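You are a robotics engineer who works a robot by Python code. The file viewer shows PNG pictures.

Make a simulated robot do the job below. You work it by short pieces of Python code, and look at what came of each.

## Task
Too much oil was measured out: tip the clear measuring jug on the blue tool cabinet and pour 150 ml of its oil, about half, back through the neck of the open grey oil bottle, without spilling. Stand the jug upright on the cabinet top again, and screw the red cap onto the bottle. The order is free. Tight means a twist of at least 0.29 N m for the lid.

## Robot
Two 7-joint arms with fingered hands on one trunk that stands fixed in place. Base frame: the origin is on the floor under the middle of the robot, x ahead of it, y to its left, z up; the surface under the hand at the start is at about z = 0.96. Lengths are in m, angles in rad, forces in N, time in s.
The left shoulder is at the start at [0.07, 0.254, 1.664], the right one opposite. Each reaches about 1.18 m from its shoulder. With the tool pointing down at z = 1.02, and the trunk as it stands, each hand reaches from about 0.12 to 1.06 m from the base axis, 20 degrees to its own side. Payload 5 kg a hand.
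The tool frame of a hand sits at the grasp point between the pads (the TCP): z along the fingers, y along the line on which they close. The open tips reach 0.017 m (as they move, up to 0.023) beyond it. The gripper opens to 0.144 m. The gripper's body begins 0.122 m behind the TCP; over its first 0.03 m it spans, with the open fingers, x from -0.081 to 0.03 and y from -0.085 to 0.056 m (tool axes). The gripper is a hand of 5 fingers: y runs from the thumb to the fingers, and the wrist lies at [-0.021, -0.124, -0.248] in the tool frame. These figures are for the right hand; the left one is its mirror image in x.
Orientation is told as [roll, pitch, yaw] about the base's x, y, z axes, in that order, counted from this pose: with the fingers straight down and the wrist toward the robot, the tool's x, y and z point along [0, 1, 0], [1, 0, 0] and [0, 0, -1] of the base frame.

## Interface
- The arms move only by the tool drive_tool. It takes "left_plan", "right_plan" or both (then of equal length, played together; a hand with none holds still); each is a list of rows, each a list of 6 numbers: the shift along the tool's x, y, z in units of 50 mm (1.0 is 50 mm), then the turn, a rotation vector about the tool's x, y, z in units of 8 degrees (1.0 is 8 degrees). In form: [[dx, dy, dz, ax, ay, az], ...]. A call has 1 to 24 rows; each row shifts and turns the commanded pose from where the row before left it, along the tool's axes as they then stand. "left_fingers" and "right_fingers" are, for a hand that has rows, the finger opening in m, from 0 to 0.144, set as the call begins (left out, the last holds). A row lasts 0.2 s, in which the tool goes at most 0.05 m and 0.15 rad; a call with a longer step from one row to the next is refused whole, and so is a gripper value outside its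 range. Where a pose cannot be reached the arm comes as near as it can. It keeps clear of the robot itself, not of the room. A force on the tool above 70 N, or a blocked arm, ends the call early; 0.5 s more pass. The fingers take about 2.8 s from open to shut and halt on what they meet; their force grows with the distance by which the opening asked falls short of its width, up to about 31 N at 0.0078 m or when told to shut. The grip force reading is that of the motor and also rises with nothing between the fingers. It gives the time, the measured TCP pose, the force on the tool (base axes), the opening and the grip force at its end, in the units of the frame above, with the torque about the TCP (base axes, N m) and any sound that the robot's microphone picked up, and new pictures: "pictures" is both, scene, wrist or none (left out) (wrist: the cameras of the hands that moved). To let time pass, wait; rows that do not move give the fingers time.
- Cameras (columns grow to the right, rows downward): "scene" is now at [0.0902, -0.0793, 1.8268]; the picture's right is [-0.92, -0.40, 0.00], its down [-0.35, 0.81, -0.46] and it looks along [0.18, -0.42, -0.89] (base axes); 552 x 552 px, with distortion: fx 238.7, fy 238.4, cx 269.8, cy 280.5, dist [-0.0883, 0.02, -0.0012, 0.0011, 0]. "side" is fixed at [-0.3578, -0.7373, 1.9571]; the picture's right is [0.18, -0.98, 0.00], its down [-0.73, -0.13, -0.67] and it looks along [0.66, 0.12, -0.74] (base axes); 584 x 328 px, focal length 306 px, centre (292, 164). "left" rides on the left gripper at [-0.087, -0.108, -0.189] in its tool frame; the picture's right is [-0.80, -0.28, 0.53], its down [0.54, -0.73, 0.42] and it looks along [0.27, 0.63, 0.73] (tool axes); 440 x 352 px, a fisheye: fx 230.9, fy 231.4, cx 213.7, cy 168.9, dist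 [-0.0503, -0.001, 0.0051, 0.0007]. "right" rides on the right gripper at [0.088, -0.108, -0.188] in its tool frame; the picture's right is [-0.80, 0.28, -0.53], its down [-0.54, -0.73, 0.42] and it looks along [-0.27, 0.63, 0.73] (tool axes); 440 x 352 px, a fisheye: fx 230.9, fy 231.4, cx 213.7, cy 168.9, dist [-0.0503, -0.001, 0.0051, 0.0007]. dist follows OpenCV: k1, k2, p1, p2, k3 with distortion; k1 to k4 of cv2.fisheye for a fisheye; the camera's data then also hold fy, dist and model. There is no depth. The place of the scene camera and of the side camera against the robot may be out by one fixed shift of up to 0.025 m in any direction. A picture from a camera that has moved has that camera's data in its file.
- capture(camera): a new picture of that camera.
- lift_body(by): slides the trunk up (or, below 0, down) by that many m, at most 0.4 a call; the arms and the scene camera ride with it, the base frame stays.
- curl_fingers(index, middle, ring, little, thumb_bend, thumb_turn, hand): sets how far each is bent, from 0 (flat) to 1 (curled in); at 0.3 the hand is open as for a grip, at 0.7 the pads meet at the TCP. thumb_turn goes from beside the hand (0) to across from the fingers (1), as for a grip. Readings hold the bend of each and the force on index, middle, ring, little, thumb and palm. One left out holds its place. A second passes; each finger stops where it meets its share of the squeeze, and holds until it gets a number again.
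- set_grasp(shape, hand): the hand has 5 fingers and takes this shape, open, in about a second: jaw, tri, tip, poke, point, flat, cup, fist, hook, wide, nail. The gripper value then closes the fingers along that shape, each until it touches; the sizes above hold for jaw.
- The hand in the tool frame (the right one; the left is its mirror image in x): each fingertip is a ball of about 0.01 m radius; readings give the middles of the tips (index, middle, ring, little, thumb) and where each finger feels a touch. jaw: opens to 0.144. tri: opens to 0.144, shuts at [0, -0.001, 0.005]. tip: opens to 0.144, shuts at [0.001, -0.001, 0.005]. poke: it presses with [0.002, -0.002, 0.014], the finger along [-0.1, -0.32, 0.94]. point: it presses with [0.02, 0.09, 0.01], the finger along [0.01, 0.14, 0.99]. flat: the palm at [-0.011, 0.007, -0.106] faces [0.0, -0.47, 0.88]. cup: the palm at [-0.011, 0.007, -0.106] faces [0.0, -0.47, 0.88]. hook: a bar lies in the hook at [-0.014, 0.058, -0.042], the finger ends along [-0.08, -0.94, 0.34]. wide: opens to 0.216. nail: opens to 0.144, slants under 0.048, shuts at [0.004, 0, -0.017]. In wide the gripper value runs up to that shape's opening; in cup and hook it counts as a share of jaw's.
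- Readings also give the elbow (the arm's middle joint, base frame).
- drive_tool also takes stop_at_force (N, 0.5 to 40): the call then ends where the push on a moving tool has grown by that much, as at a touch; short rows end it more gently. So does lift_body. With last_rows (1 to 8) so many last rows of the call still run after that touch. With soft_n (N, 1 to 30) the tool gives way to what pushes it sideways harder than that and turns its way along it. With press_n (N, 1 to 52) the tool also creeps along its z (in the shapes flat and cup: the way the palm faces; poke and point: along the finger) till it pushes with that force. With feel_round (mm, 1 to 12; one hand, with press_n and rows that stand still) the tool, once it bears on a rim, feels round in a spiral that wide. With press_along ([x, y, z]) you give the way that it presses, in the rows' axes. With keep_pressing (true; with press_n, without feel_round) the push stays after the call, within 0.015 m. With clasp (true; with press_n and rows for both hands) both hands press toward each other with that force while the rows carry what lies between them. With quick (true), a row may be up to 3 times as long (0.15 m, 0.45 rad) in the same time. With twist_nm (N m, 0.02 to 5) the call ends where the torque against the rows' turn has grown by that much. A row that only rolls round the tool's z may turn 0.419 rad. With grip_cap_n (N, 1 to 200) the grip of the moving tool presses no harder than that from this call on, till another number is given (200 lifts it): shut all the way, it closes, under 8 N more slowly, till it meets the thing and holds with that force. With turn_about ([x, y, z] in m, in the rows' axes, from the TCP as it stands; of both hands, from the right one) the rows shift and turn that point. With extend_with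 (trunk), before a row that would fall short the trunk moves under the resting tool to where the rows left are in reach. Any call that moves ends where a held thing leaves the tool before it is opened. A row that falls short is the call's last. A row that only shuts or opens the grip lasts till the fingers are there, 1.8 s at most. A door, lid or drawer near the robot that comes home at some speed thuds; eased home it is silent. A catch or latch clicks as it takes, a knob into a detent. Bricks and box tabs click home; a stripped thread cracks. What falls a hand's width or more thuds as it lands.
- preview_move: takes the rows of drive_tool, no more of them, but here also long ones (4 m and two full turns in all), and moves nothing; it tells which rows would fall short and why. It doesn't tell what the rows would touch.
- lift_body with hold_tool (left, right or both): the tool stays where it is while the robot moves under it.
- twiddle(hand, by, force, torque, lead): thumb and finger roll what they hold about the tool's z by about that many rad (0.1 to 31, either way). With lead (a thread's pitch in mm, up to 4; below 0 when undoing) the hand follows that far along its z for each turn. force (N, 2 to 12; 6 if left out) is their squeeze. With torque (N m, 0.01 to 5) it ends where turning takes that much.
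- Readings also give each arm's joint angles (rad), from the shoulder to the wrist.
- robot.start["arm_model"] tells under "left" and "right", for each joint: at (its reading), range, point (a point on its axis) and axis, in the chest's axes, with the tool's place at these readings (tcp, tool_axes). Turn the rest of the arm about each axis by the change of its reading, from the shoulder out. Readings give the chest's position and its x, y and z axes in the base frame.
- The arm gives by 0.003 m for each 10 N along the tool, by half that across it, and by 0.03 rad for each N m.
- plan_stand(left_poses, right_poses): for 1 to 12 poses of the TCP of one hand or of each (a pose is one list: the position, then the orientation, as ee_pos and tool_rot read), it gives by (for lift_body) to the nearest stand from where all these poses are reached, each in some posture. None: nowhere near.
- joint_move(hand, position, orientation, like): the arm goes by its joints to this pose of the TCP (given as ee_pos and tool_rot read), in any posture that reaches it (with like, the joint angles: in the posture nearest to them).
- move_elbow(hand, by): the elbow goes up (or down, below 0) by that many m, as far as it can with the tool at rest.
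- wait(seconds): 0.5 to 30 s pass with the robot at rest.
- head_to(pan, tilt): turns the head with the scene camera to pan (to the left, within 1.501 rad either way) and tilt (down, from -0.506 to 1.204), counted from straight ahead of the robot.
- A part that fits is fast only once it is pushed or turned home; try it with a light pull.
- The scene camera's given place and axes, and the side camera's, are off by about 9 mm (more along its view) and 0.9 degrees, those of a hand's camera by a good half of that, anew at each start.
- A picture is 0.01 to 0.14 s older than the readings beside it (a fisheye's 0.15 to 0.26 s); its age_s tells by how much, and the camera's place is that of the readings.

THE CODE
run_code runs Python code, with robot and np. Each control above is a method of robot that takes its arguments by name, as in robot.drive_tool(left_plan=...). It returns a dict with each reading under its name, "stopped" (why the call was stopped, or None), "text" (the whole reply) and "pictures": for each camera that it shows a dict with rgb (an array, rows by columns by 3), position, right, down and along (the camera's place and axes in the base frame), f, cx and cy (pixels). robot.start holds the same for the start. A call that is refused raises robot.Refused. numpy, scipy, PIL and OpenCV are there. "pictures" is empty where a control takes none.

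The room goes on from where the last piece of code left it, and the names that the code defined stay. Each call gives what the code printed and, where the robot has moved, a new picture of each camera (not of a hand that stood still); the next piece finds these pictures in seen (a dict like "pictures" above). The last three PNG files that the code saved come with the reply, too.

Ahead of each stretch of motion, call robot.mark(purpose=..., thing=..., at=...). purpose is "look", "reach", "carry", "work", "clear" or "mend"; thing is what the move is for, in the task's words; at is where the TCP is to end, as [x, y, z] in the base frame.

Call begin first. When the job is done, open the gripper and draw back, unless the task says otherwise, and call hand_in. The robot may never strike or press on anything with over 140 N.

Request:
begin()

```text
The code runs in /workdir/runs/start0.
clock: 0.0
left_ee_pos: [0.7464, -0.1242, 1.3975]
left_tool_rot: [0.002, 0.001, 0.001]
left_ft_force: [0.2, 0.9, 0.8]
left_ft_torque: [0.01, 0.02, 0.01]
left_gripper_width: 0.1436
left_grip_force: 0.1
left_shape: jaw
left_bend: [0.3, 0.3, 0.3, 0.3, 0.3, 0.97]
left_finger forces: [0.0, 0.1, 0.0, 0.0, 0.1, 0.1]
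left_fingertips: [[-0.0088, 0.0812, 0.0044], [0.0167, 0.0819, 0.0065], [0.0389, 0.0838, -0.0005], [0.0604, 0.0801, -0.0261], [0.0006, -0.0829, 0.0031]]
left_joint angles: [1.422, 0.223, -1.429, 1.695, 0.796, -1.599, 1.403]
left_elbow: [0.5303, 0.3209, 1.6007]
right_ee_pos: [0.4287, -0.5384, 1.4499]
right_tool_rot: [0.001, 0.002, -0.001]
right_ft_force: [-0.8, 0.2, 0.0]
right_ft_torque: [-0.02, 0.03, 0.01]
right_gripper_width: 0.1438
right_grip_force: 0.1
right_shape: jaw
right_bend: [0.3, 0.3, 0.3, 0.3, 0.3, 0.97]
right_finger forces: [0.0, 0.0, 0.0, 0.1, 0.0, 0.1]
right_fingertips: [[0.009, 0.0818, 0.0046], [-0.0163, 0.0821, 0.0063], [-0.0387, 0.0827, 0.0], [-0.0605, 0.0796, -0.0265], [-0.0002, -0.0836, 0.0029]]
right_joint angles: [0.284, 2.485, -0.845, 2.431, 1.381, -0.115, 0.75]
right_elbow: [-0.0068, -0.562, 2.011]
trunk travel left (down, up): [-0.762, 0.178]
chest position: [0.0076, -0.0052, 1.6638]
chest axes: [[1.0, 0.0, -0.0043], [0.0, 1.0, 0.0024], [0.0043, -0.0024, 1.0]]
head pan, tilt: [-1.164, 1.087]
at 0 s; pictures: scene, right, left, side
```

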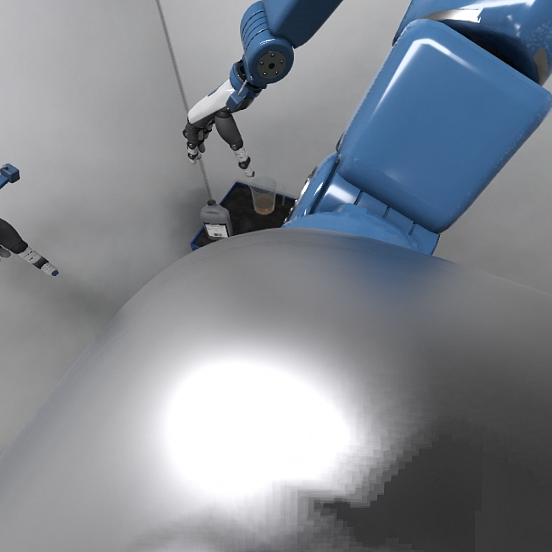

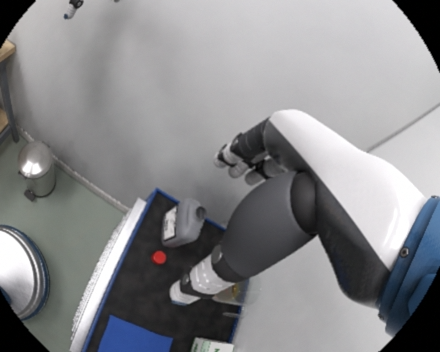

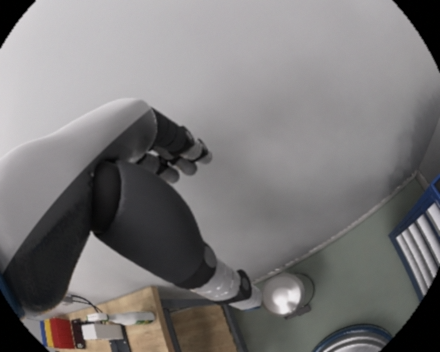

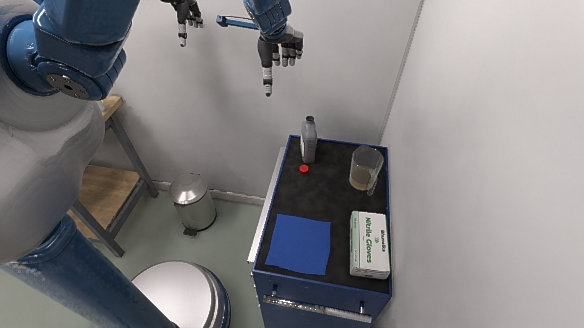

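```python
import numpy as np, cv2
from PIL import Image
print(robot.start.keys())
for k,v in robot.start.items():
    if k not in('pictures','text'): print(k,v)
for c,p in robot.start['pictures'].items():
    print(c,{k:(v if k!='rgb' else v.shape) for k,v in p.items()})
def zoom(p,box,s,name):
    im=Image.fromarray(p['rgb']).crop(box)
    im=im.resize((im.width*s,im.height*s),Image.BICUBIC); im.save(name)
P0=robot.start['pictures']
zoom(P0['side'],(240,100,420,320),5,'a.png')
zoom(P0['scene'],(170,150,320,270),7,'b.png')
zoom(P0['right'],(80,170,280,352),5,'c.png')
```

```text
dict_keys(['stopped', 'text', 'clock', 'left_ee_pos', 'left_tool_rot', 'left_ft_force', 'left_ft_torque', 'left_gripper_width', 'left_grip_force', 'left_shape', 'left_bend', 'left_finger forces', 'left_fingertips', 'left_joint angles', 'left_elbow', 'right_ee_pos', 'right_tool_rot', 'right_ft_force', 'right_ft_torque', 'right_gripper_width', 'right_grip_force', 'right_shape', 'right_bend', 'right_finger forces', 'right_fingertips', 'right_joint angles', 'right_elbow', 'trunk travel left (down, up)', 'chest position', 'chest axes', 'head pan, tilt', 'pictures', 'arm_model'])
stopped None
clock 0.0
left_ee_pos [0.7464, -0.1242, 1.3975]
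left_tool_rot [0.002, 0.001, 0.001]
left_ft_force [0.2, 0.9, 0.8]
left_ft_torque [0.01, 0.02, 0.01]
left_gripper_width 0.1436
left_grip_force 0.1
left_shape jaw
left_bend [0.3, 0.3, 0.3, 0.3, 0.3, 0.97]
left_finger forces [0.0, 0.1, 0.0, 0.0, 0.1, 0.1]
left_fingertips [[-0.0088, 0.0812, 0.0044], [0.0167, 0.0819, 0.0065], [0.0389, 0.0838, -0.0005], [0.0604, 0.0801, -0.0261], [0.0006, -0.0829, 0.0031]]
left_joint angles [1.422, 0.223, -1.429, 1.695, 0.796, -1.599, 1.403]
left_elbow [0.5303, 0.3209, 1.6007]
right_ee_pos [0.4287, -0.5384, 1.4499]
right_tool_rot [0.001, 0.002, -0.001]
right_ft_force [-0.8, 0.2, 0.0]
right_ft_torque [-0.02, 0.03, 0.01]
right_gripper_width 0.1438
right_grip_force 0.1
right_shape jaw
right_bend [0.3, 0.3, 0.3, 0.3, 0.3, 0.97]
right_finger forces [0.0, 0.0, 0.0, 0.1, 0.0, 0.1]
right_fingertips [[0.009, 0.0818, 0.0046], [-0.0163, 0.0821, 0.0063], [-0.0387, 0.0827, 0.0], [-0.0605, 0.0796, -0.0265], [-0.0002, -0.0836, 0.0029]]
right_joint angles [0.284, 2.485, -0.845, 2.431, 1.381, -0.115, 0.75]
right_elbow [-0.0068, -0.562, 2.011]
trunk travel left (down, up) [-0.762, 0.178]
chest position [0.0076, -0.0052, 1.6638]
chest axes [[1.0, 0.0, -0.0043], [0.0, 1.0, 0.0024], [0.0043, -0.0024, 1.0]]
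head pan, tilt [-1.164, 1.087]
arm_model {'left': {'at': [1.42244, 0.2227, -1.42908, 1.69541, 0.79622, -1.59942, 1.40412], 'range': [[-1.15192, 2.96706], [-0.40143, 2.56563], [-2.56563, 2.56563], [0.03491, 2.51327], [-2.86234, 2.86234], [-2.00713, 2.00713], [-3.00197, 3.00197]], 'point': [[0.0628, 0.1757, 0.0003], [0.0628, 0.2578, 0.0001], [0.1983, 0.2887, -0.0196], [0.5228, 0.327, -0.0618], [0.5734, 0.1943, -0.0486], [0.6071, -0.0951, -0.0112], [0.6405, -0.0953, -0.0549]], 'axis': [[0.0, -1.0, 0.0024], [0.1436, 0.0024, 0.9896], [-0.9652, -0.2205, 0.1406], [-0.1113, -0.1401, -0.9839], [-0.1148, 0.9852, -0.1273], [-0.7833, -0.1686, -0.5983], [-0.6074, 0.0029, 0.7944]], 'slides': [False, False, False, False, False, False, False], 'tcp': [0.7331, -0.1173, -0.2585], 'tool_axes': [[-0.0004, 1.0, -0.004], [1.0, 0.0004, 0.007], [0.007, -0.004, -1.0]]}, 'right': {'at': [0.28379, 2.48483, -0.84422, 2.43159, 1.38003, -0.11449, 0.74962], 'range': [[-1.15192, 2.96706], [-0.40143, 2.56563], [-2.56563, 2.56563], [0.03491, 2.51327], [-2.86234, 2.86234], [-2.00713, 2.00713], [-3.00197, 3.00197]], 'point': [[0.0628, -0.1676, 0.0011], [0.0628, -0.2497, 0.0013], [0.0312, -0.3351, 0.1081], [-0.0156, -0.5554, 0.3487], [0.0924, -0.5747, 0.2575], [0.2893, -0.5526, 0.0406], [0.3228, -0.5527, -0.003]], 'axis': [[0.0, -1.0, 0.0024], [-0.9588, -0.0007, -0.2841], [-0.225, -0.6088, 0.7608], [0.6014, 0.5276, 0.6], [0.6704, 0.0754, -0.7382], [0.5408, -0.7308, 0.4165], [0.6079, -0.0026, -0.794]], 'slides': [False, False, False, False, False, False, False], 'tcp': [0.4155, -0.5321, -0.2067], 'tool_axes': [[0.0003, 1.0, -0.0031], [1.0, -0.0003, 0.0077], [0.0077, -0.0031, -1.0]]}}
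scene {'position': array([ 0.0902, -0.0793,  1.8268]), 'right': array([-0.9184, -0.3957,  0.003 ]), 'down': array([-0.3524,  0.8144, -0.461 ]), 'along': array([ 0.1799, -0.4244, -0.8874]), 'f': 238.7, 'cx': 269.8, 'cy': 280.5, 'fy': 238.4, 'dist': array([-0.0883,  0.02  , -0.0012,  0.0011,  0.    ]), 'model': 'radial', 'age_s': 0.046, 'rgb': (552, 552, 3)}
right {'position': array([ 0.3219, -0.4525,  1.6389]), 'right': array([ 0.2833, -0.7972,  0.5331]), 'down': array([-0.7258, -0.5416, -0.4242]), 'along': array([ 0.6268, -0.2668, -0.732 ]), 'f': 230.9, 'cx': 213.7, 'cy': 168.9, 'fy': 231.4, 'dist': array([-0.0503, -0.001 ,  0.0051,  0.0007]), 'model': 'fisheye', 'age_s': 0.239, 'rgb': (352, 440, 3)}
left {'position': array([ 0.6391, -0.2114,  1.5868]), 'right': array([-0.2835, -0.7957, -0.5351]), 'down': array([-0.7262,  0.5425, -0.4221]), 'along': array([ 0.6262,  0.269 , -0.7318]), 'f': 230.9, 'cx': 213.7, 'cy': 168.9, 'fy': 231.4, 'dist': array([-0.0503, -0.001 ,  0.0051,  0.0007]), 'model': 'fisheye', 'age_s': 0.195, 'rgb': (352, 440, 3)}
side {'position': array([-0.3578, -0.7373,  1.9571]), 'right': array([ 0.1783, -0.984 ,  0.    ]), 'down': array([-0.7302, -0.1323, -0.6703]), 'along': array([ 0.6596,  0.1195, -0.7421]), 'f': 305.5, 'cx': 292.0, 'cy': 164.0, 'age_s': 0.055, 'rgb': (328, 584, 3)}
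at 0 s; pictures: a.png, b.png, c.png
```

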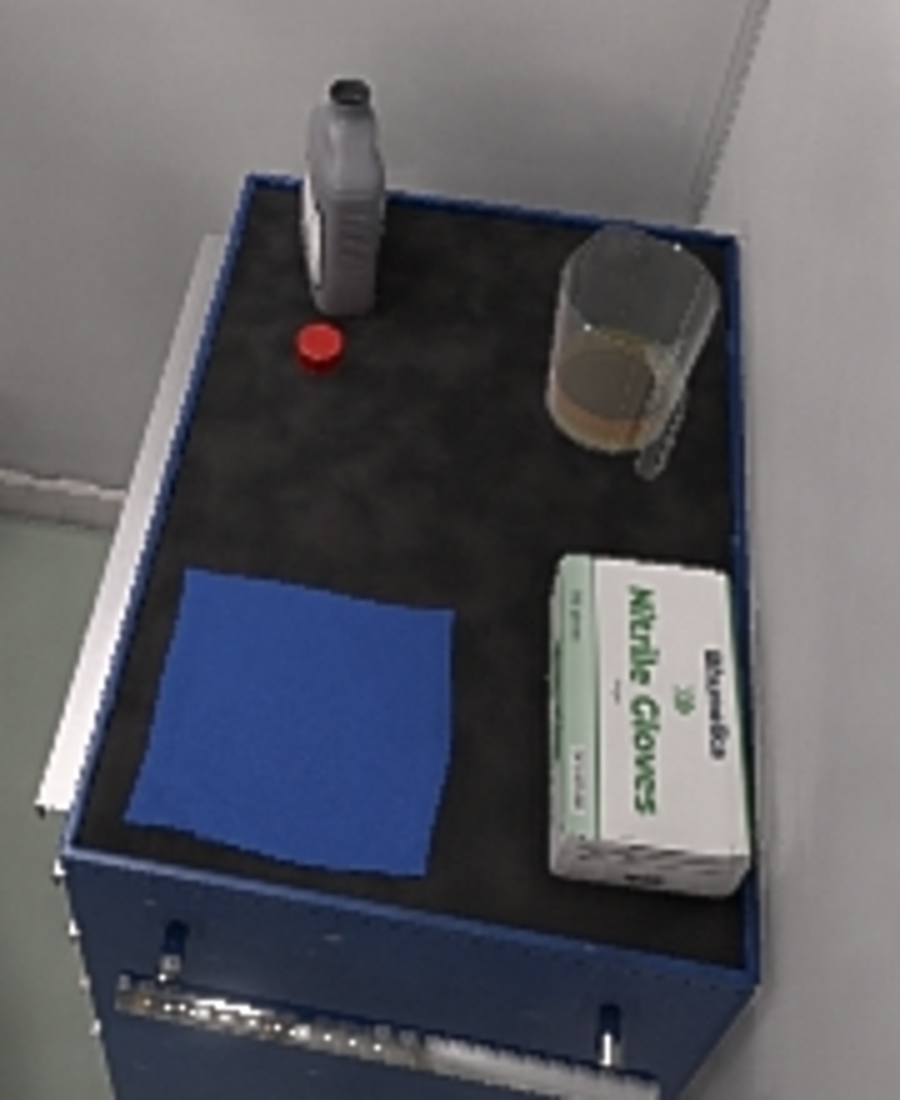

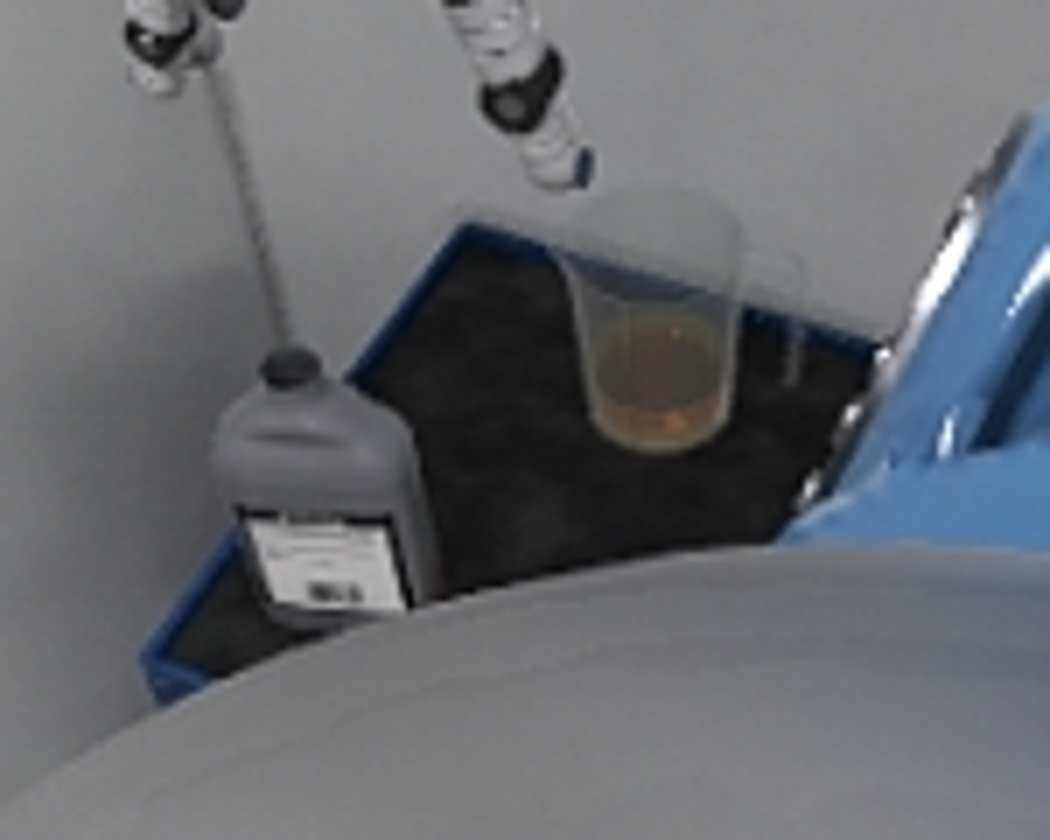

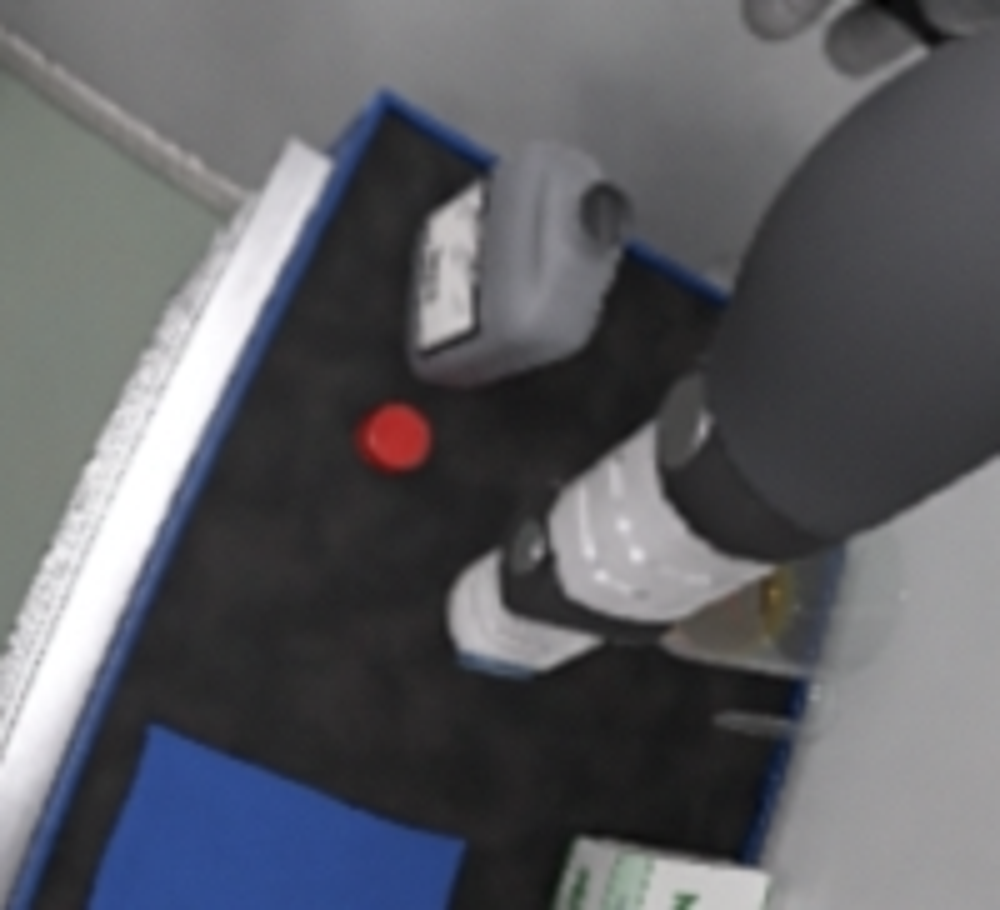

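```python
from scipy.spatial.transform import Rotation as Rot
np.set_printoptions(precision=4,suppress=True,linewidth=150)
def camK(p): return np.array([[p['f'],0,p['cx']],[0,p.get('fy',p['f']),p['cy']],[0,0,1.]])
def camR(p): return np.stack([p['right'],p['down'],p['along']],1)
def ray(p,uv):
    uv=np.array(uv,float).reshape(-1,1,2); K=camK(p); m=p.get('model')
    if m=='fisheye':
        xd=(uv[:,0,0]-K[0,2])/K[0,0]; yd=(uv[:,0,1]-K[1,2])/K[1,1]; td=np.hypot(xd,yd); th=td.copy(); k=p['dist']
        for i in range(20): th=td/(1+k[0]*th**2+k[1]*th**4+k[2]*th**6+k[3]*th**8)
        d=np.stack([np.sin(th)*xd/np.maximum(td,1e-9),np.sin(th)*yd/np.maximum(td,1e-9),np.cos(th)],1)
    else:
        D=np.array(p['dist'],float) if m=='radial' else np.zeros(5)
        n=cv2.undistortPointsIter(uv,K,D,None,None,(cv2.TERM_CRITERIA_COUNT,50,0)).reshape(-1,2)
        d=np.c_[n,np.ones(len(n))]
    d=d@camR(p).T; d/=np.linalg.norm(d,axis=1,keepdims=True)
    return d if len(d)>1 else d[0]
def proj(p,X):
    X=np.array(X,float).reshape(-1,3); c=(X-p['position'])@camR(p); K=camK(p); m=p.get('model')
    if m=='fisheye':
        r=np.hypot(c[:,0],c[:,1]); th=np.arctan2(r,c[:,2]); k=p['dist']
        td=th*(1+k[0]*th**2+k[1]*th**4+k[2]*th**6+k[3]*th**8)
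        uv=np.stack([K[0,0]*td*c[:,0]/np.maximum(r,1e-9)+K[0,2],K[1,1]*td*c[:,1]/np.maximum(r,1e-9)+K[1,2]],1)
    else:
        D=np.array(p['dist'],float) if m=='radial' else np.zeros(5)
        uv=cv2.projectPoints(c.reshape(-1,1,3),np.zeros(3),np.zeros(3),K,D)[0].reshape(-1,2)
    return uv if len(uv)>1 else uv[0]
def onz(p,uv,z):
    d=ray(p,uv); return p['position']+d*(z-p['position'][2])/d[2]
def tri(obs):
    A=np.zeros((3,3)); b=np.zeros(3)
    for p,uv in obs:
        d=ray(p,uv); M=np.eye(3)-np.outer(d,d); A+=M; b+=M@p['position']
    X=np.linalg.solve(A,b)
    return X,[np.round(proj(p,X)-np.array(uv),1) for p,uv in obs]
def zp(box,s,xy): return (box[0]+(xy[0]+.5)/s-.5, box[1]+(xy[1]+.5)/s-.5)
S=lambda x,y:(P0['side'],zp((240,100),5,(x,y)))
C=lambda x,y:(P0['scene'],zp((170,150),7,(x,y)))
Rr=lambda x,y:(P0['right'],zp((80,170),5,(x,y)))
print('neck',tri([S(350,92),C(290,366),Rr(607,212)]))
print('cap',tri([S(320,343),Rr(398,437)]))
print('corner far-left',tri([S(250,179),C(145,655),Rr(385,93)]))
print('corner far-right',tri([S(737,238),C(468,225)]))
print('cloth a',tri([S(188,570),Rr(150,725)]))
print('cloth b',tri([S(454,610),Rr(467,843)]))
print('box',tri([S(563,556),Rr(580,838)]))
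print('jug rim c',tri([S(640,282),C(650,240)]))
print('jug bottom c',tri([S(604,408),C(660,412)]))
print('handle bottom',tri([S(648,472),C(792,385),Rr(718,718)]))
for n,o in dict(c1=S(250,179),c2=S(737,238),c3=S(757,982),c4=S(66,852)).items(): print(n,onz(*o,0.97))
```

```text
neck (array([ 0.5852, -0.633 ,  1.1649]), [array([-1.2,  3.2]), array([-2.4, -3.8]), array([-1.2,  0.7])])
cap (array([ 0.4806, -0.632 ,  0.9946]), [array([-0.6,  0.3]), array([ 1. , -0.1])])
corner far-left (array([ 0.684 , -0.5325,  0.9669]), [array([-0.9,  2.4]), array([-2.2, -3. ]), array([-1.1,  0.6])])
corner far-right (array([ 0.6788, -0.9801,  0.9661]), [array([-1.9,  3.5]), array([-1.6, -3.1])])
cloth a (array([ 0.2527, -0.5681,  0.9797]), [array([-0.5,  0.1]), array([0.8, 0.1])])
cloth b (array([ 0.2545, -0.7688,  0.9784]), [array([-0.4,  0.2]), array([ 0.5, -0. ])])
box (array([ 0.2864, -0.8334,  1.0097]), [array([-2.9,  1.7]), array([ 4.1, -0.6])])
jug rim c (array([ 0.4734, -0.872 ,  1.1021]), [array([-2.1,  3.8]), array([-1.7, -3.5])])
jug bottom c (array([ 0.4683, -0.8685,  0.9546]), [array([-2.1,  3.5]), array([-1.6, -3.1])])
handle bottom (array([ 0.3849, -0.9018,  0.9856]), [array([-1.7,  3.5]), array([-2.1, -3.5]), array([-1.1,  0.7])])
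c1 [ 0.6979 -0.5344  0.97  ]
c2 [ 0.6992 -0.9881  0.97  ]
c3 [ 0.0267 -0.9827  0.97  ]
c4 [ 0.0304 -0.5349  0.97  ]
at 0 s; pictures: none, as the robot has not moved
```

```python
def cap(cam,n=6):
    ps=[]
    for i in range(n):
        r=robot.capture(camera=cam); ps.append(r['pictures'][cam])
    p=dict(ps[-1]); p['f32']=np.mean([q['rgb'].astype(float) for q in ps],0); p['rgb']=np.clip(p['f32']+.5,0,255).astype(np.uint8)
    return p
def view(p,box,s,name,lo=None,hi=None,gam=1.0,pts=None,lines=None,grid=10):
    a=p.get('f32',p['rgb'].astype(float))[box[1]:box[3],box[0]:box[2]].astype(np.float32)
    a=cv2.resize(a,None,fx=s,fy=s,interpolation=cv2.INTER_CUBIC)
    lo=np.percentile(a,.3) if lo is None else lo; hi=np.percentile(a,99.5) if hi is None else hi
    a=(np.clip((a-lo)/(hi-lo),0,1)**gam*255).astype(np.uint8).copy()
    T=lambda uv:(int(round(((uv[0]-box[0]+.5)*s-.5)*16)),int(round(((uv[1]-box[1]+.5)*s-.5)*16)))
    if grid:
        for u in range((box[0]//grid+1)*grid,box[2],grid):
            x=T((u,0))[0]//16; cv2.line(a,(x,0),(x,8),(255,255,0),1); cv2.putText(a,str(u),(x-12,20),0,.38,(255,255,0),1)
        for v in range((box[1]//grid+1)*grid,box[3],grid):
            y=T((0,v))[1]//16; cv2.line(a,(0,y),(8,y),(255,255,0),1); cv2.putText(a,str(v),(10,y+4),0,.38,(255,255,0),1)
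    for L,col in (lines or []):
        uv=np.atleast_2d(proj(p,L)); cv2.polylines(a,[np.array([T(q) for q in uv],np.int32)],False,col,1,cv2.LINE_AA,4)
    for X,col in (pts or []):
        for q in np.atleast_2d(proj(p,X)): cv2.circle(a,T(q),40,col,1,cv2.LINE_AA,4)
    if name: Image.fromarray(a).save(name)
    return a
r=robot.capture(camera='side'); print(r.keys(), r.get('clock'))
A0={c:cap(c,8) for c in ('side','scene','right')}
view(A0['side'],(340,135,395,205),14,'a.png',gam=.8)
view(A0['scene'],(238,168,295,222),16,'b.png',gam=.9)
view(A0['side'],(290,108,330,182),14,'c.png',gam=.8)
for uv in [(160,186),(220,193),(258,199)]: print('floor/wall',onz(P0['side'],uv,0))
for uv in [(423,0),(380,140)]: 
    d=ray(P0['side'],uv); print('corner ray',d[1]/d[0])
print(tri([(P0['side'],(400,72)),(P0['scene'],(184,100))]))
```

```text
dict_keys(['stopped', 'text', 'taken', 'pictures']) None
floor/wall [0.9545 0.5878 0.    ]
floor/wall [0.9739 0.0858 0.    ]
floor/wall [ 0.9712 -0.2262  0.    ]
corner ray -0.20515344675943994
corner ray -0.1998506750510176
(array([ 0.8681, -0.9813,  1.2916]), [array([ 2.1, -8. ]), array([4.5, 7.6])])
at 0 s; pictures: a.png, b.png, c.png
```

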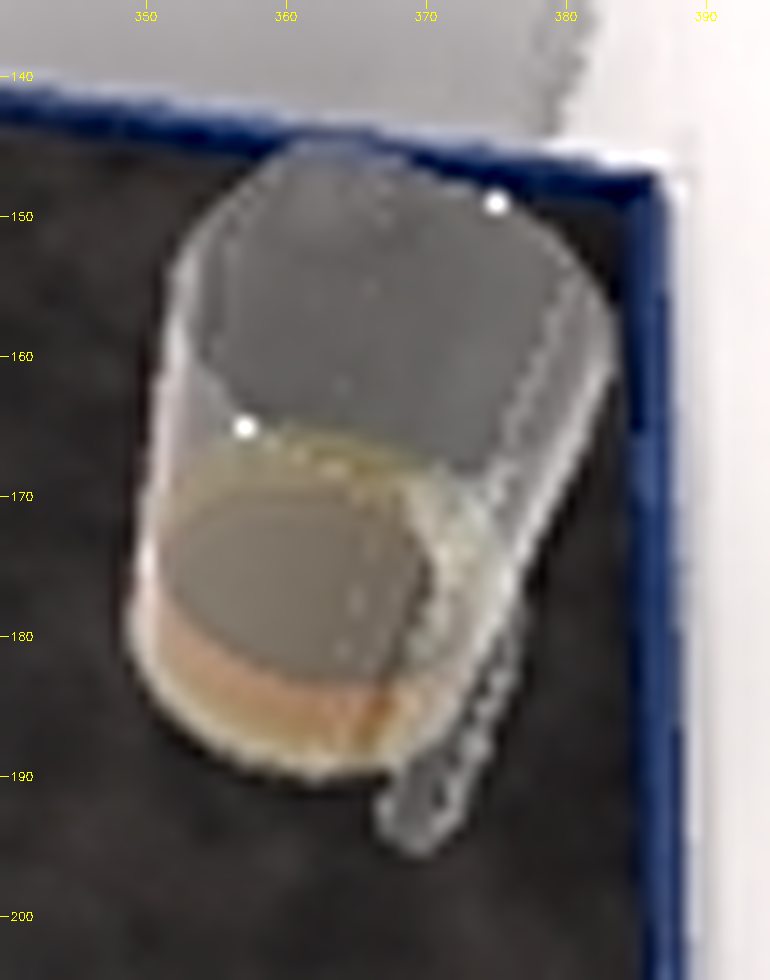

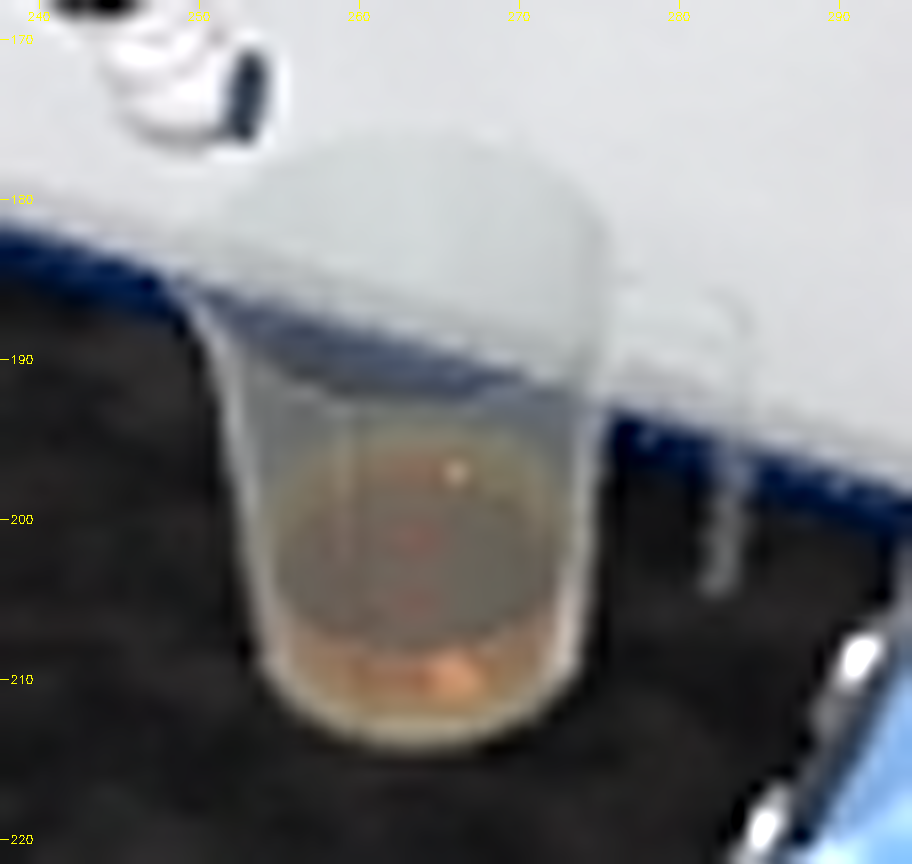

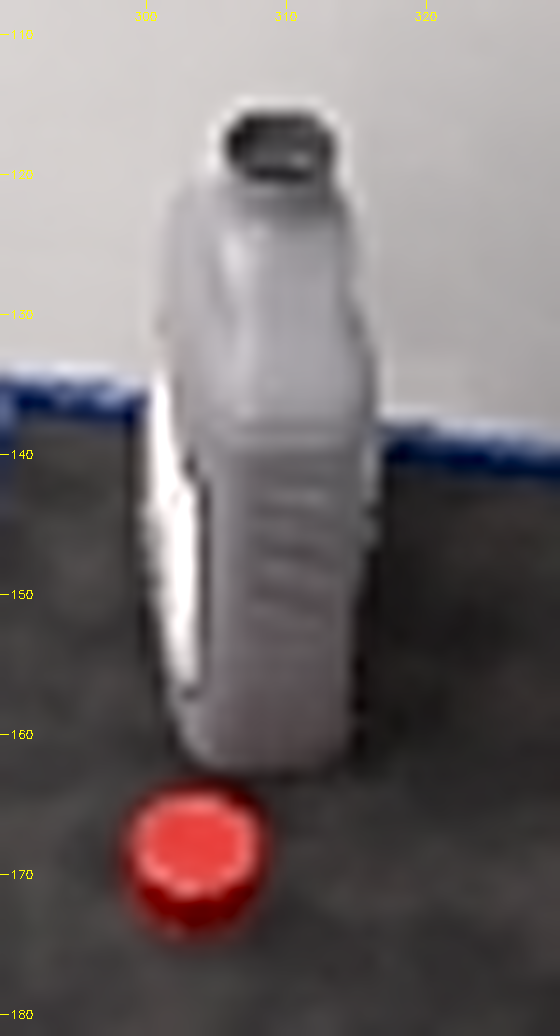

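```python
from scipy.optimize import least_squares
AM=robot.start['arm_model']
R0=np.array([[0,1,0],[1,0,0],[0,0,-1.]]).T
def rpy2R(r): return Rot.from_euler('xyz',r).as_matrix()@R0
def R2rpy(R): return Rot.from_matrix(R@R0.T).as_euler('xyz')
def fk(h,q,cp,ca=np.eye(3)):
    m=AM[h]; R=np.eye(3); t=np.zeros(3); pts=[]
    for i in range(7):
        a=np.array(m['axis'][i]); a=a/np.linalg.norm(a); p=np.array(m['point'][i])
        pts.append(R@p+t)
        Ri=Rot.from_rotvec(a*(q[i]-m['at'][i])).as_matrix()
        t=t+R@(p-Ri@p); R=R@Ri
    Cm=np.array(ca).T
    return Cm@(R@np.array(m['tcp'])+t)+cp, Cm@R@np.array(m['tool_axes']).T, np.array(pts)@Cm.T+cp
st=robot.start
for h in('left','right'):
    p,R,pts=fk(h,st[h+'_joint angles'],np.array(st['chest position']),st['chest axes']); print(p,st[h+'_ee_pos'],R2rpy(R),pts[3],st[h+'_elbow'])
def ik(h,p,R,cp,q0,w=0.01):
    rg=np.array(AM[h]['range']); q0=np.clip(q0,rg[:,0]+1e-3,rg[:,1]-1e-3)
    def f(q):
        a,B,_=fk(h,q,cp); return np.r_[(a-p)*5,Rot.from_matrix(B@R.T).as_rotvec(),w*(q-q0)]
    s=least_squares(f,q0,bounds=(rg[:,0],rg[:,1]))
    return s.x,np.linalg.norm(s.fun[:6])
def axes(z,x):
    z=np.array(z,float); z/=np.linalg.norm(z); x=np.array(x,float); x=x-z*(x@z); x/=np.linalg.norm(x); return np.stack([x,np.cross(z,x),z],1)
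def Rjug(psi,pitch):
    d=np.array([np.cos(psi),np.sin(psi),0]); u=np.array([0,0,1.])
    return axes(d*np.cos(pitch)-u*np.sin(pitch),u*np.cos(pitch)+d*np.sin(pitch))
def path(h,poses,cp,q,n=8,show=True):
    p,R,_=fk(h,q,cp)
    for (p1,R1) in poses:
        rv=Rot.from_matrix(R1@R.T).as_rotvec(); em=0
        for s in np.linspace(0,1,n+1)[1:]:
            q,e=ik(h,p+(np.array(p1)-p)*s,Rot.from_rotvec(rv*s).as_matrix()@R,cp,q); em=max(em,e)
        p,R=np.array(p1),R1
        pts=fk(h,q,cp)[2]
        if show: print(np.round(q,2),'err %.3f'%em,'elbow',np.round(pts[3],2),'wrist',np.round(pts[5],2))
    return q
D=np.radians
for d in (0.1,0.2,0.3):
    cp=np.array([0.0076,-0.0052,1.6638-d]); print('down',d)
    psi=D(17); dd=np.array([np.cos(psi),np.sin(psi),0]); J=np.array([0.47,-0.87,1.06])
    path('right',[(J-dd*0.14+[0,0,.1],Rjug(psi,D(20))),(J,Rjug(psi,D(15))),([0.46,-0.67,1.14],Rjug(psi,D(35))),([0.525,-0.65,1.23],Rjug(psi,D(95)))],cp,np.array(st['right_joint angles']))
    path('left',[([0.575,-0.48,1.09],axes([0,-1,-.2],[0,0,-1])),([0.575,-0.633,1.07],axes([0,-1,-.2],[0,0,-1]))],cp,np.array(st['left_joint angles']))
```

```text
[ 0.7398 -0.1216  1.4016] [0.7464, -0.1242, 1.3975] [-0.0012 -0.0025 -0.    ] [0.5301 0.3221 1.6003] [0.5303, 0.3209, 1.6007]
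[ 0.4221 -0.5374  1.454 ] [0.4287, -0.5384, 1.4499] [-0.0004 -0.003  -0.0025] [-0.0066 -0.5614  2.0113] [-0.0068, -0.562, 2.011]
down 0.1
[ 0.71  1.84 -2.08  1.54  1.71  1.03  1.56] err 0.000 elbow [-0.   -0.71  1.63] wrist [ 0.07 -0.86  1.22]
[ 0.75  1.51 -2.08  1.37  1.92  1.08  1.48] err 0.000 elbow [ 0.1  -0.72  1.51] wrist [ 0.2  -0.82  1.1 ]
[ 0.78  1.84 -1.83  2.15  2.45  0.86  0.46] err 0.000 elbow [-0.   -0.71  1.63] wrist [ 0.22 -0.61  1.26]
[-0.56  2.57 -0.66  2.04  2.86  0.14  0.59] err 0.427 elbow [ 0.29 -0.53  1.88] wrist [ 0.42 -0.65  1.48]
[ 0.34 -0.16 -1.08  1.29 -0.48 -0.25  2.16] err 0.000 elbow [0.24 0.14 1.14] wrist [ 0.45 -0.23  1.12]
[ 0.65 -0.4  -1.47  0.86 -0.87 -0.37  3.  ] err 0.136 elbow [0.33 0.04 1.23] wrist [ 0.45 -0.36  1.12]
down 0.2
[ 0.61  2.03 -1.87  1.68  1.64  0.92  1.61] err 0.000 elbow [-0.04 -0.69  1.61] wrist [ 0.07 -0.86  1.22]
[ 0.68  1.73 -1.86  1.57  1.86  0.94  1.42] err 0.000 elbow [ 0.04 -0.72  1.49] wrist [ 0.2  -0.82  1.1 ]
[ 0.53  2.04 -1.51  2.29  2.55  0.79  0.48] err 0.000 elbow [-0.02 -0.69  1.62] wrist [ 0.22 -0.61  1.26]
[-0.33  2.57 -0.37  2.12  1.43 -0.79  2.09] err 0.406 elbow [ 0.22 -0.52  1.82] wrist [ 0.49 -0.53  1.48]
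[ 0.5  -0.1  -1.2   1.5  -0.34 -0.49  2.22] err 0.000 elbow [0.3  0.17 1.06] wrist [ 0.45 -0.23  1.12]
[ 0.79 -0.4  -1.56  0.99 -0.65 -0.51  2.98] err 0.014 elbow [0.37 0.04 1.17] wrist [ 0.45 -0.38  1.1 ]
down 0.3
[ 0.54  2.21 -1.73  1.77  1.58  0.83  1.72] err 0.000 elbow [-0.06 -0.65  1.58] wrist [ 0.07 -0.86  1.22]
[ 0.62  1.92 -1.68  1.73  1.85  0.81  1.42] err 0.000 elbow [-0.01 -0.71  1.47] wrist [ 0.2  -0.82  1.1 ]
[ 0.31  2.28 -1.26  2.38  2.57  0.73  0.67] err 0.000 elbow [-0.01 -0.63  1.64] wrist [ 0.22 -0.61  1.26]
[-0.12  2.57 -0.34  2.09  1.62 -0.93  1.83] err 0.411 elbow [ 0.15 -0.52  1.75] wrist [ 0.49 -0.53  1.48]
[ 0.65 -0.09 -1.24  1.65 -0.19 -0.69  2.22] err 0.000 elbow [0.36 0.18 1.  ] wrist [ 0.45 -0.23  1.12]
[ 0.75 -0.4  -1.34  1.17 -0.39 -0.58  2.49] err 0.000 elbow [0.36 0.04 1.07] wrist [ 0.45 -0.39  1.1 ]
at 0 s; pictures: none, as the robot has not moved
```

```python
import time
AX={h:np.array([np.array(a)/np.linalg.norm(a) for a in AM[h]['axis']]) for h in AM}
PT={h:np.array(AM[h]['point']) for h in AM}; AT={h:np.array(AM[h]['at']) for h in AM}; RG={h:np.array(AM[h]['range']) for h in AM}
def skew(a): return np.array([[0,-a[2],a[1]],[a[2],0,-a[0]],[-a[1],a[0],0]])
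KK={h:[(skew(a),skew(a)@skew(a)) for a in AX[h]] for h in AM}
TC={h:np.array(AM[h]['tcp'])+[0.006,-0.001,-0.004] for h in AM}; TA={h:Rot.from_matrix(np.array(AM[h]['tool_axes']).T).as_matrix() for h in AM}
I3=np.eye(3)
def fkj(h,q,cp):
    R=I3; t=np.zeros(3); P=np.empty((7,3)); A=np.empty((7,3)); dq=q-AT[h]; s=np.sin(dq); c=1-np.cos(dq)
    for i in range(7):
        P[i]=R@PT[h][i]+t; A[i]=R@AX[h][i]
        R=R@(I3+s[i]*KK[h][i][0]+c[i]*KK[h][i][1]); t=P[i]-R@PT[h][i]
    p=R@TC[h]+t
    return p+cp,R@TA[h],P+cp,np.r_[np.cross(A,p-P).T,A.T]
def logR(R): return cv2.Rodrigues(R)[0].ravel()
def expR(v): return cv2.Rodrigues(np.array(v,float))[0]
def ik2(h,p,R,cp,q,it=40,null=0.0):
    q=np.array(q,float); lo,hi=RG[h][:,0],RG[h][:,1]
    for k in range(it):
        a,B,P,J=fkj(h,q,cp); e=np.r_[(p-a)*3,logR(R@B.T)]; J=J.copy(); J[:3]*=3
        en=np.linalg.norm(e)
        if en<1e-4 and (null==0 or k>4): break
        if en>.5: e*=.5/en
        free=np.ones(7)
        for _ in range(2):
            Jf=J*free; Ji=Jf.T@np.linalg.inv(Jf@Jf.T+1e-3*np.eye(6)); dq=Ji@e
            if null and k<4:
                g=np.exp(-(q-lo)/.25)-np.exp(-(hi-q)/.25); dq+=null*(np.diag(free)-Ji@Jf)@g
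            bad=((q<=lo+1e-6)&(dq<0))|((q>=hi-1e-6)&(dq>0))
            if not bad.any(): break
            free[bad]=0
        q=np.clip(q+dq,lo,hi)
    return q,en
def marg(h,q): return np.min(np.minimum(q-RG[h][:,0],RG[h][:,1]-q))
def path2(h,poses,cp,q,n=10,show=True,null=.1):
    p,R=fkj(h,np.array(q),cp)[:2]; E=0; M=9
    for (p1,R1) in poses:
        p1=np.array(p1); rv=logR(R1@R.T); em=0; mm=9
        for s in np.linspace(0,1,n+1)[1:]:
            q,e=ik2(h,p+(p1-p)*s,expR(rv*s)@R,cp,q,it=15,null=null); em=max(em,e); mm=min(mm,marg(h,q))
        p,R=p1,R1; pts=fkj(h,q,cp)[2]; E=max(E,em); M=min(M,mm)
        if show: print(np.round(q,2),'err %.3f marg %.2f'%(em,mm),'elbow',np.round(pts[3],2),'wrist',np.round(pts[5],2))
    return q,E,M
NECK=np.array([0.585,-0.633,1.165])
def pourpose(psi,th,beta,lip=np.array([0.066,0.05]),up=0.015):
    d=np.array([np.cos(psi),np.sin(psi),0]); u=np.array([0,0,1.])
    f=d*np.cos(th)-u*np.sin(th); a=u*np.cos(th)+d*np.sin(th)
    return NECK+u*up-f*lip[0]-a*lip[1],Rjug(psi,th+beta)
t0=time.time(); q0=np.array(st['right_joint angles'])
for d in (-0.15,0,0.15,0.3):
    cp=np.array([0.0076,-0.0052,1.6638-d])
    psi=D(17); dd=np.array([np.cos(psi),np.sin(psi),0]); J=np.array([0.47,-0.87,1.06])
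    qg,E,M=path2('right',[(J-dd*0.14+[0,0,.1],Rjug(psi,D(20))),(J,Rjug(psi,D(10)))],cp,q0,show=False)
    print('down',d,'grasp',np.round(qg,2),round(E,3),round(M,2))
    for ps in (-60,-30,0,17,40,65):
        q,E,M=path2('right',[pourpose(D(ps),D(t),D(10)) for t in (30,60,80)],cp,qg,show=False)
        print('   psi',ps,np.round(q,2),round(E,3),round(M,2),np.round(fkj('right',q,cp)[2][3],2))
print(time.time()-t0)
```

```text
down -0.15 grasp [ 0.27  1.03 -1.75  0.82  2.    1.24  1.63] 0.271 0.03
   psi -60 [ 0.58 -0.17  0.83  1.47  1.95  1.87 -1.49] 0.0 0.02 [ 0.35 -0.2   1.44]
   psi -30 [ 0.27 -0.03  0.54  1.71  2.3   1.82 -1.83] 0.0 0.01 [ 0.23 -0.26  1.37]
   psi 0 [ 0.14 -0.02  0.59  1.86  2.52  1.55 -2.29] 0.05 0.0 [ 0.17 -0.26  1.36]
   psi 17 [-1.15  2.57 -0.47  1.86  2.86  0.4   0.86] 1.162 0.0 [ 0.43 -0.52  1.94]
   psi 40 [-1.15  2.53 -0.43  1.86  2.86  0.55  0.47] 0.14 0.0 [ 0.43 -0.53  1.94]
   psi 65 [-0.13  1.47 -0.53  1.76  0.51 -0.59  1.33] 0.0 0.67 [ 0.09 -0.72  1.75]
down 0 grasp [ 0.42  1.24 -1.92  1.02  1.98  1.24  1.65] 0.0 0.13
   psi -60 [ 0.81 -0.27  0.94  1.66  1.63  1.86 -1.76] 0.0 0.0 [ 0.42 -0.16  1.36]
   psi -30 [ 0.51 -0.16  0.67  1.89  1.99  1.85 -2.19] 0.0 0.0 [ 0.32 -0.2   1.27]
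   psi 0 [ 2.97  2.57 -2.57  2.24  2.86  2.01 -2.15] 2.239 0.0 [ 0.03 -0.53  1.28]
   psi 17 [-0.83  2.57 -0.61  2.01  2.86  0.35  0.73] 0.311 0.0 [ 0.37 -0.53  1.9 ]
   psi 40 [-0.82  2.57 -0.58  2.02  2.86  0.47  0.37] 0.118 0.0 [ 0.37 -0.53  1.91]
   psi 65 [-0.5   2.14 -0.46  1.95  0.21 -0.36  2.24] 0.0 0.42 [ 0.21 -0.66  1.86]
down 0.15 grasp [ 0.59  1.59 -1.89  1.45  1.89  1.12  1.51] 0.0 0.13
   psi -60 [ 1.06 -0.3   0.97  1.74  1.36  1.86 -1.96] 0.768 0.0 [ 0.48 -0.15  1.31]
   psi -30 [ 2.97  2.57 -2.57  2.33  2.86  2.01 -1.66] 2.792 0.0 [ 0.03 -0.53  1.13]
   psi 0 [-0.49  2.57 -0.72  1.99  2.86 -0.05  0.87] 0.518 0.0 [ 0.27 -0.53  1.84]
   psi 17 [-0.44  2.57 -0.74  2.07  2.86  0.15  0.56] 0.389 0.0 [ 0.25 -0.53  1.85]
   psi 40 [-0.4   2.57 -0.71  2.08  2.86  0.22  0.2 ] 0.188 0.0 [ 0.24 -0.53  1.86]
   psi 65 [-0.27  2.43 -0.62  2.02  0.45 -0.15  2.15] 0.0 0.14 [ 0.19 -0.58  1.84]
down 0.3 grasp [ 0.64  1.89 -1.73  1.72  1.83  0.92  1.47] 0.0 0.02
   psi -60 [ 2.97  2.54 -2.57  2.39  2.86  2.01 -1.27] 1.123 0.0 [ 0.04 -0.54  0.99]
   psi -30 [-0.3   2.41  0.02  1.93  1.87 -1.54  2.51] 0.941 0.0 [ 0.21 -0.57  1.69]
   psi 0 [-0.1   2.45 -0.2   2.09  1.64 -1.21  2.12] 0.612 0.0 [ 0.14 -0.56  1.72]
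   psi 17 [-0.16  2.57 -0.76  1.91  2.86 -0.27  0.47] 0.516 0.0 [ 0.15 -0.53  1.74]
   psi 40 [-0.08  2.57 -0.75  1.96  2.86 -0.15  0.1 ] 0.311 0.0 [ 0.13 -0.53  1.74]
   psi 65 [-0.05  2.57 -0.68  1.95 -0.38  0.21  3.  ] 0.069 0.0 [ 0.12 -0.53  1.74]
4.8436150550842285
at 0 s; pictures: none, as the robot has not moved
```

```python
LAST=robot.start
def pose(h,r=None):
    r=r or LAST; return np.array(r[h+'_ee_pos'],float),rpy2R(r[h+'_tool_rot'])
def torows(p,R,poses):
    rows=[]
    for p1,R1 in poses:
        p1=np.array(p1,float); rows.append([float(v) for v in np.r_[R.T@(p1-p)/.05,logR(R.T@R1)/D(8)]]); p,R=p1,R1
    return rows
def prev(h,poses,d=0):
    p,R=pose(h); r=robot.preview_move(**{h+'_plan':torows(p,R,[(np.array(a)+[0,0,d],b) for a,b in poses])}); return r
psi=D(17); dd=np.array([np.cos(psi),np.sin(psi),0]); J=np.array([0.47,-0.87,1.065]); be=D(18)
for d in (0.1,0.2,0.28):
    for ps in (65,80,95):
        poses=[(J-dd*0.14+[0,0,.1],Rjug(psi,D(25))),(J,Rjug(psi,be)),(J+[0.02,0.03,.08],Rjug(D(30),be))]+[pourpose(D(ps),D(t),be) for t in (35,60,70,80)]
        r=prev('right',poses,d); print(d,ps,r['text'][:400].replace('\n',' | '))
        q,E,M=path2('right',poses,np.array([0.0076,-0.0052,1.6638-d]),q0,show=False); print('    mine',np.round(q,2),round(E,3),round(M,2))
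for d in (0.2,0.25,0.3,0.35):
    r=prev('left',[([0.575,-0.48,1.09],axes([0,-1,-.1],[0,0,-1])),([0.575,-0.63,1.07],axes([0,-1,-.1],[0,0,-1]))],d); print('L',d,r['text'][:400].replace('\n',' | '))
```

```text
0.1 65 every row is in reach | right fingertips at the last pose, as now bent (base frame): [[0.634, -0.714, 1.332], [0.625, -0.737, 1.335], [0.616, -0.757, 1.344], [0.606, -0.772, 1.373], [0.482, -0.653, 1.335]]
    mine [-0.28  2.24 -0.49  2.04  0.74 -0.46  1.69] 0.0 0.13
0.1 80 every row is in reach | right fingertips at the last pose, as now bent (base frame): [[0.654, -0.698, 1.332], [0.65, -0.723, 1.335], [0.648, -0.744, 1.344], [0.641, -0.762, 1.373], [0.491, -0.678, 1.335]]
    mine [-0.38  2.35 -0.55  1.97  0.08 -0.18  2.21] 0.0 0.13
0.1 95 every row is in reach | right fingertips at the last pose, as now bent (base frame): [[0.668, -0.677, 1.332], [0.672, -0.702, 1.335], [0.674, -0.724, 1.344], [0.673, -0.742, 1.373], [0.506, -0.7, 1.335]]
    mine [-0.31  2.23 -0.53  1.88 -0.64  0.    2.62] 0.0 0.0
0.2 65 every row is in reach | right fingertips at the last pose, as now bent (base frame): [[0.634, -0.714, 1.432], [0.625, -0.737, 1.435], [0.616, -0.757, 1.444], [0.606, -0.772, 1.473], [0.482, -0.653, 1.435]]
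    mine [-0.25  2.56 -0.59  2.06  0.9  -0.21  1.73] 0.0 0.0
0.2 80 every row is in reach | right fingertips at the last pose, as now bent (base frame): [[0.653, -0.698, 1.432], [0.65, -0.723, 1.435], [0.647, -0.744, 1.444], [0.641, -0.762, 1.473], [0.49, -0.678, 1.435]]
    mine [-0.25  2.52 -0.62  1.99  0.15 -0.02  2.22] 0.0 0.05
0.2 95 every row is in reach | right fingertips at the last pose, as now bent (base frame): [[0.668, -0.677, 1.432], [0.671, -0.702, 1.435], [0.674, -0.724, 1.444], [0.673, -0.742, 1.473], [0.506, -0.7, 1.435]]
    mine [-0.15  2.35 -0.58  1.89 -0.36  0.15  2.4 ] 0.0 0.1
0.28 65 every row is in reach | right fingertips at the last pose, as now bent (base frame): [[0.634, -0.714, 1.512], [0.624, -0.737, 1.515], [0.616, -0.757, 1.524], [0.605, -0.772, 1.553], [0.482, -0.653, 1.515]]
    mine [-0.11  2.57 -0.67  1.95 -0.45  0.15  3.  ] 0.152 0.0
0.28 80 every row is in reach | right fingertips at the last pose, as now bent (base frame): [[0.653, -0.698, 1.512], [0.65, -0.723, 1.515], [0.647, -0.744, 1.524], [0.641, -0.762, 1.553], [0.49, -0.678, 1.515]]
    mine [-0.11  2.57 -0.62  1.96 -0.61  0.16  2.99] 0.0 0.0
0.28 95 every row is in reach | right fingertips at the last pose, as now bent (base frame): [[0.668, -0.677, 1.512], [0.671, -0.702, 1.515], [0.674, -0.724, 1.524], [0.673, -0.742, 1.553], [0.505, -0.7, 1.515]]
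    mine [-0.05  2.43 -0.58  1.87 -0.36  0.3   2.45] 0.0 0.04
L 0.2 left hand would fall short: row 2 (row 2: the arm would meet the robot's body; short by 0.065 m and 0.0 rad; the last pose is in reach with the trunk moved by -0.1 m; with extend_with the robot looks for a place from which the rows are in reach) | left fingertips at the last pose, as now bent (base frame): [[0.653, -0.634, 1.281], [0.654, -0.633, 1.256], [0.655, -0.625, 1.234], [0.652, -0.597, 1.214
L 0.25 left hand would fall short: row 2 (row 2: the arm would meet the robot's body; short by 0.037 m and 0.0 rad; the last pose is in reach with the trunk moved by -0.05 m; with extend_with the robot looks for a place from which the rows are in reach) | left fingertips at the last pose, as now bent (base frame): [[0.653, -0.634, 1.331], [0.654, -0.633, 1.306], [0.655, -0.625, 1.284], [0.652, -0.597, 1.26
L 0.3 left hand would fall short: row 2 (row 2: the arm would meet the robot's body; short by 0.017 m and 0.0 rad; another posture of the arm reaches the last pose; with extend_with the robot looks for a place from which the rows are in reach) | left fingertips at the last pose, as now bent (base frame): [[0.653, -0.634, 1.381], [0.654, -0.633, 1.356], [0.655, -0.625, 1.334], [0.652, -0.597, 1.314], [0.48
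L 0.35 every row is in reach | left fingertips at the last pose, as now bent (base frame): [[0.653, -0.634, 1.431], [0.654, -0.633, 1.406], [0.655, -0.624, 1.384], [0.652, -0.596, 1.364], [0.489, -0.631, 1.422]]
at 0 s; pictures: scene, side
```

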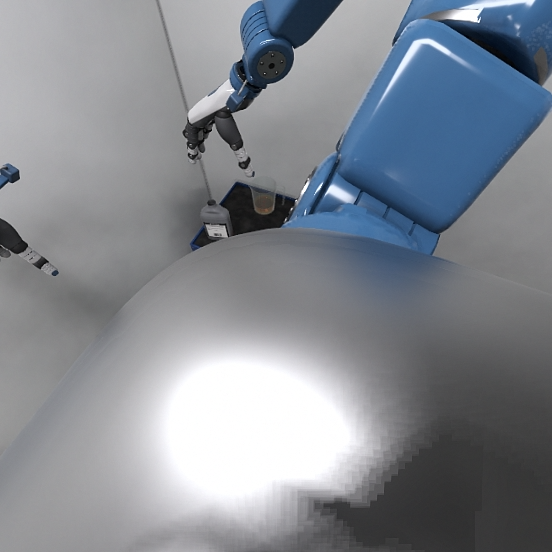

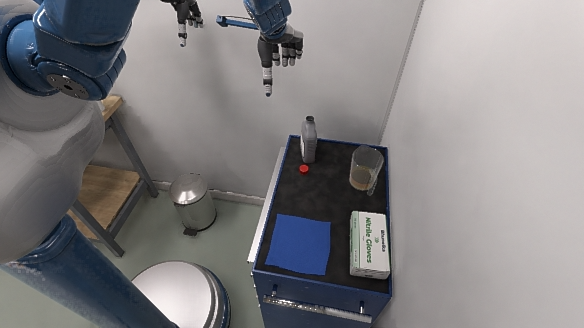

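```python
def Rdown(yaw): return Rot.from_euler('z',yaw).as_matrix()@R0
def Rleft(yaw,pitch=0.1,roll=0):
    z=np.array([np.sin(yaw),-np.cos(yaw),-pitch]); return axes(z,[0,0,-1])@expR([0,0,roll])
def short(r):
    t=r['text'].split('\n')[0]
    if 'every row' in t: return 'ok'
    import re
    return ' '.join(re.findall(r'row \d+:[^;]*; short by [\d.]+ m and [\d.]+ rad',t))[:150] or t[:150]
for d in (0.2,0.25,0.3):
    for yw in (0,-10,-20):
      for z in (1.06,1.09):
        R=Rleft(D(yw)); B=np.array([0.575,-0.628,z])
        print('L',d,yw,z,short(prev('left',[(B-R[:,2]*.14,R),(B,R)],d)))
for d in (0.2,0.3,0.35):
    ok=[]
    for yw in range(-120,121,15):
        r=prev('right',[(NECK+[0,0,.03],Rdown(D(-10))),(NECK+[0,0,.01],Rdown(D(yw)))],d)
        if short(r)=='ok': ok.append(yw)
    print('R cap',d,ok)
```

```text
L 0.2 0 1.06 row 2: the arm would meet the robot's body; short by 0.067 m and 0.0 rad
L 0.2 0 1.09 row 2: the arm would meet the robot's body; short by 0.045 m and 0.0 rad
L 0.2 -10 1.06 row 2: the arm would meet the robot's body; short by 0.069 m and 0.0 rad
L 0.2 -10 1.09 row 2: the arm would meet the robot's body; short by 0.046 m and 0.0 rad
L 0.2 -20 1.06 row 2: the arm would meet the robot's body; short by 0.033 m and 0.0 rad
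L 0.2 -20 1.09 row 2: the arm would meet the robot's body; short by 0.027 m and 0.0 rad
L 0.25 0 1.06 row 2: the arm would meet the robot's body; short by 0.035 m and 0.0 rad
L 0.25 0 1.09 row 2: the arm would meet the robot's body; short by 0.022 m and 0.0 rad
L 0.25 -10 1.06 row 2: the arm would meet the robot's body; short by 0.035 m and 0.0 rad
L 0.25 -10 1.09 row 2: the arm would meet the robot's body; short by 0.022 m and 0.0 rad
L 0.25 -20 1.06 row 2: the arm would meet the robot's body; short by 0.026 m and 0.0 rad
L 0.25 -20 1.09 row 2: the arm would meet the robot's body; short by 0.012 m and 0.0 rad
L 0.3 0 1.06 row 2: the arm would meet the robot's body; short by 0.023 m and 0.0 rad
L 0.3 0 1.09 row 2: the arm would meet the robot's body; short by 0.01 m and 0.0 rad
L 0.3 -10 1.06 row 2: the arm would meet the robot's body; short by 0.012 m and 0.0 rad
L 0.3 -10 1.09 ok
L 0.3 -20 1.06 row 2: the arm would meet the robot's body; short by 0.022 m and 0.0 rad
L 0.3 -20 1.09 ok
R cap 0.2 [-120, -105, -90, -75, -60, -45, -30, -15, 0, 15, 30, 45, 60, 75, 90, 105, 120]
R cap 0.3 [-120, -105, -90, -75, -60, -45, -30, -15, 0, 15, 30, 45, 60, 75, 90, 105, 120]
R cap 0.35 [-120, -105, -90, -75, -60, -45, -30, -15, 0, 15, 30, 45, 60, 75, 90, 105, 120]
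at 0 s; pictures: scene, side
```

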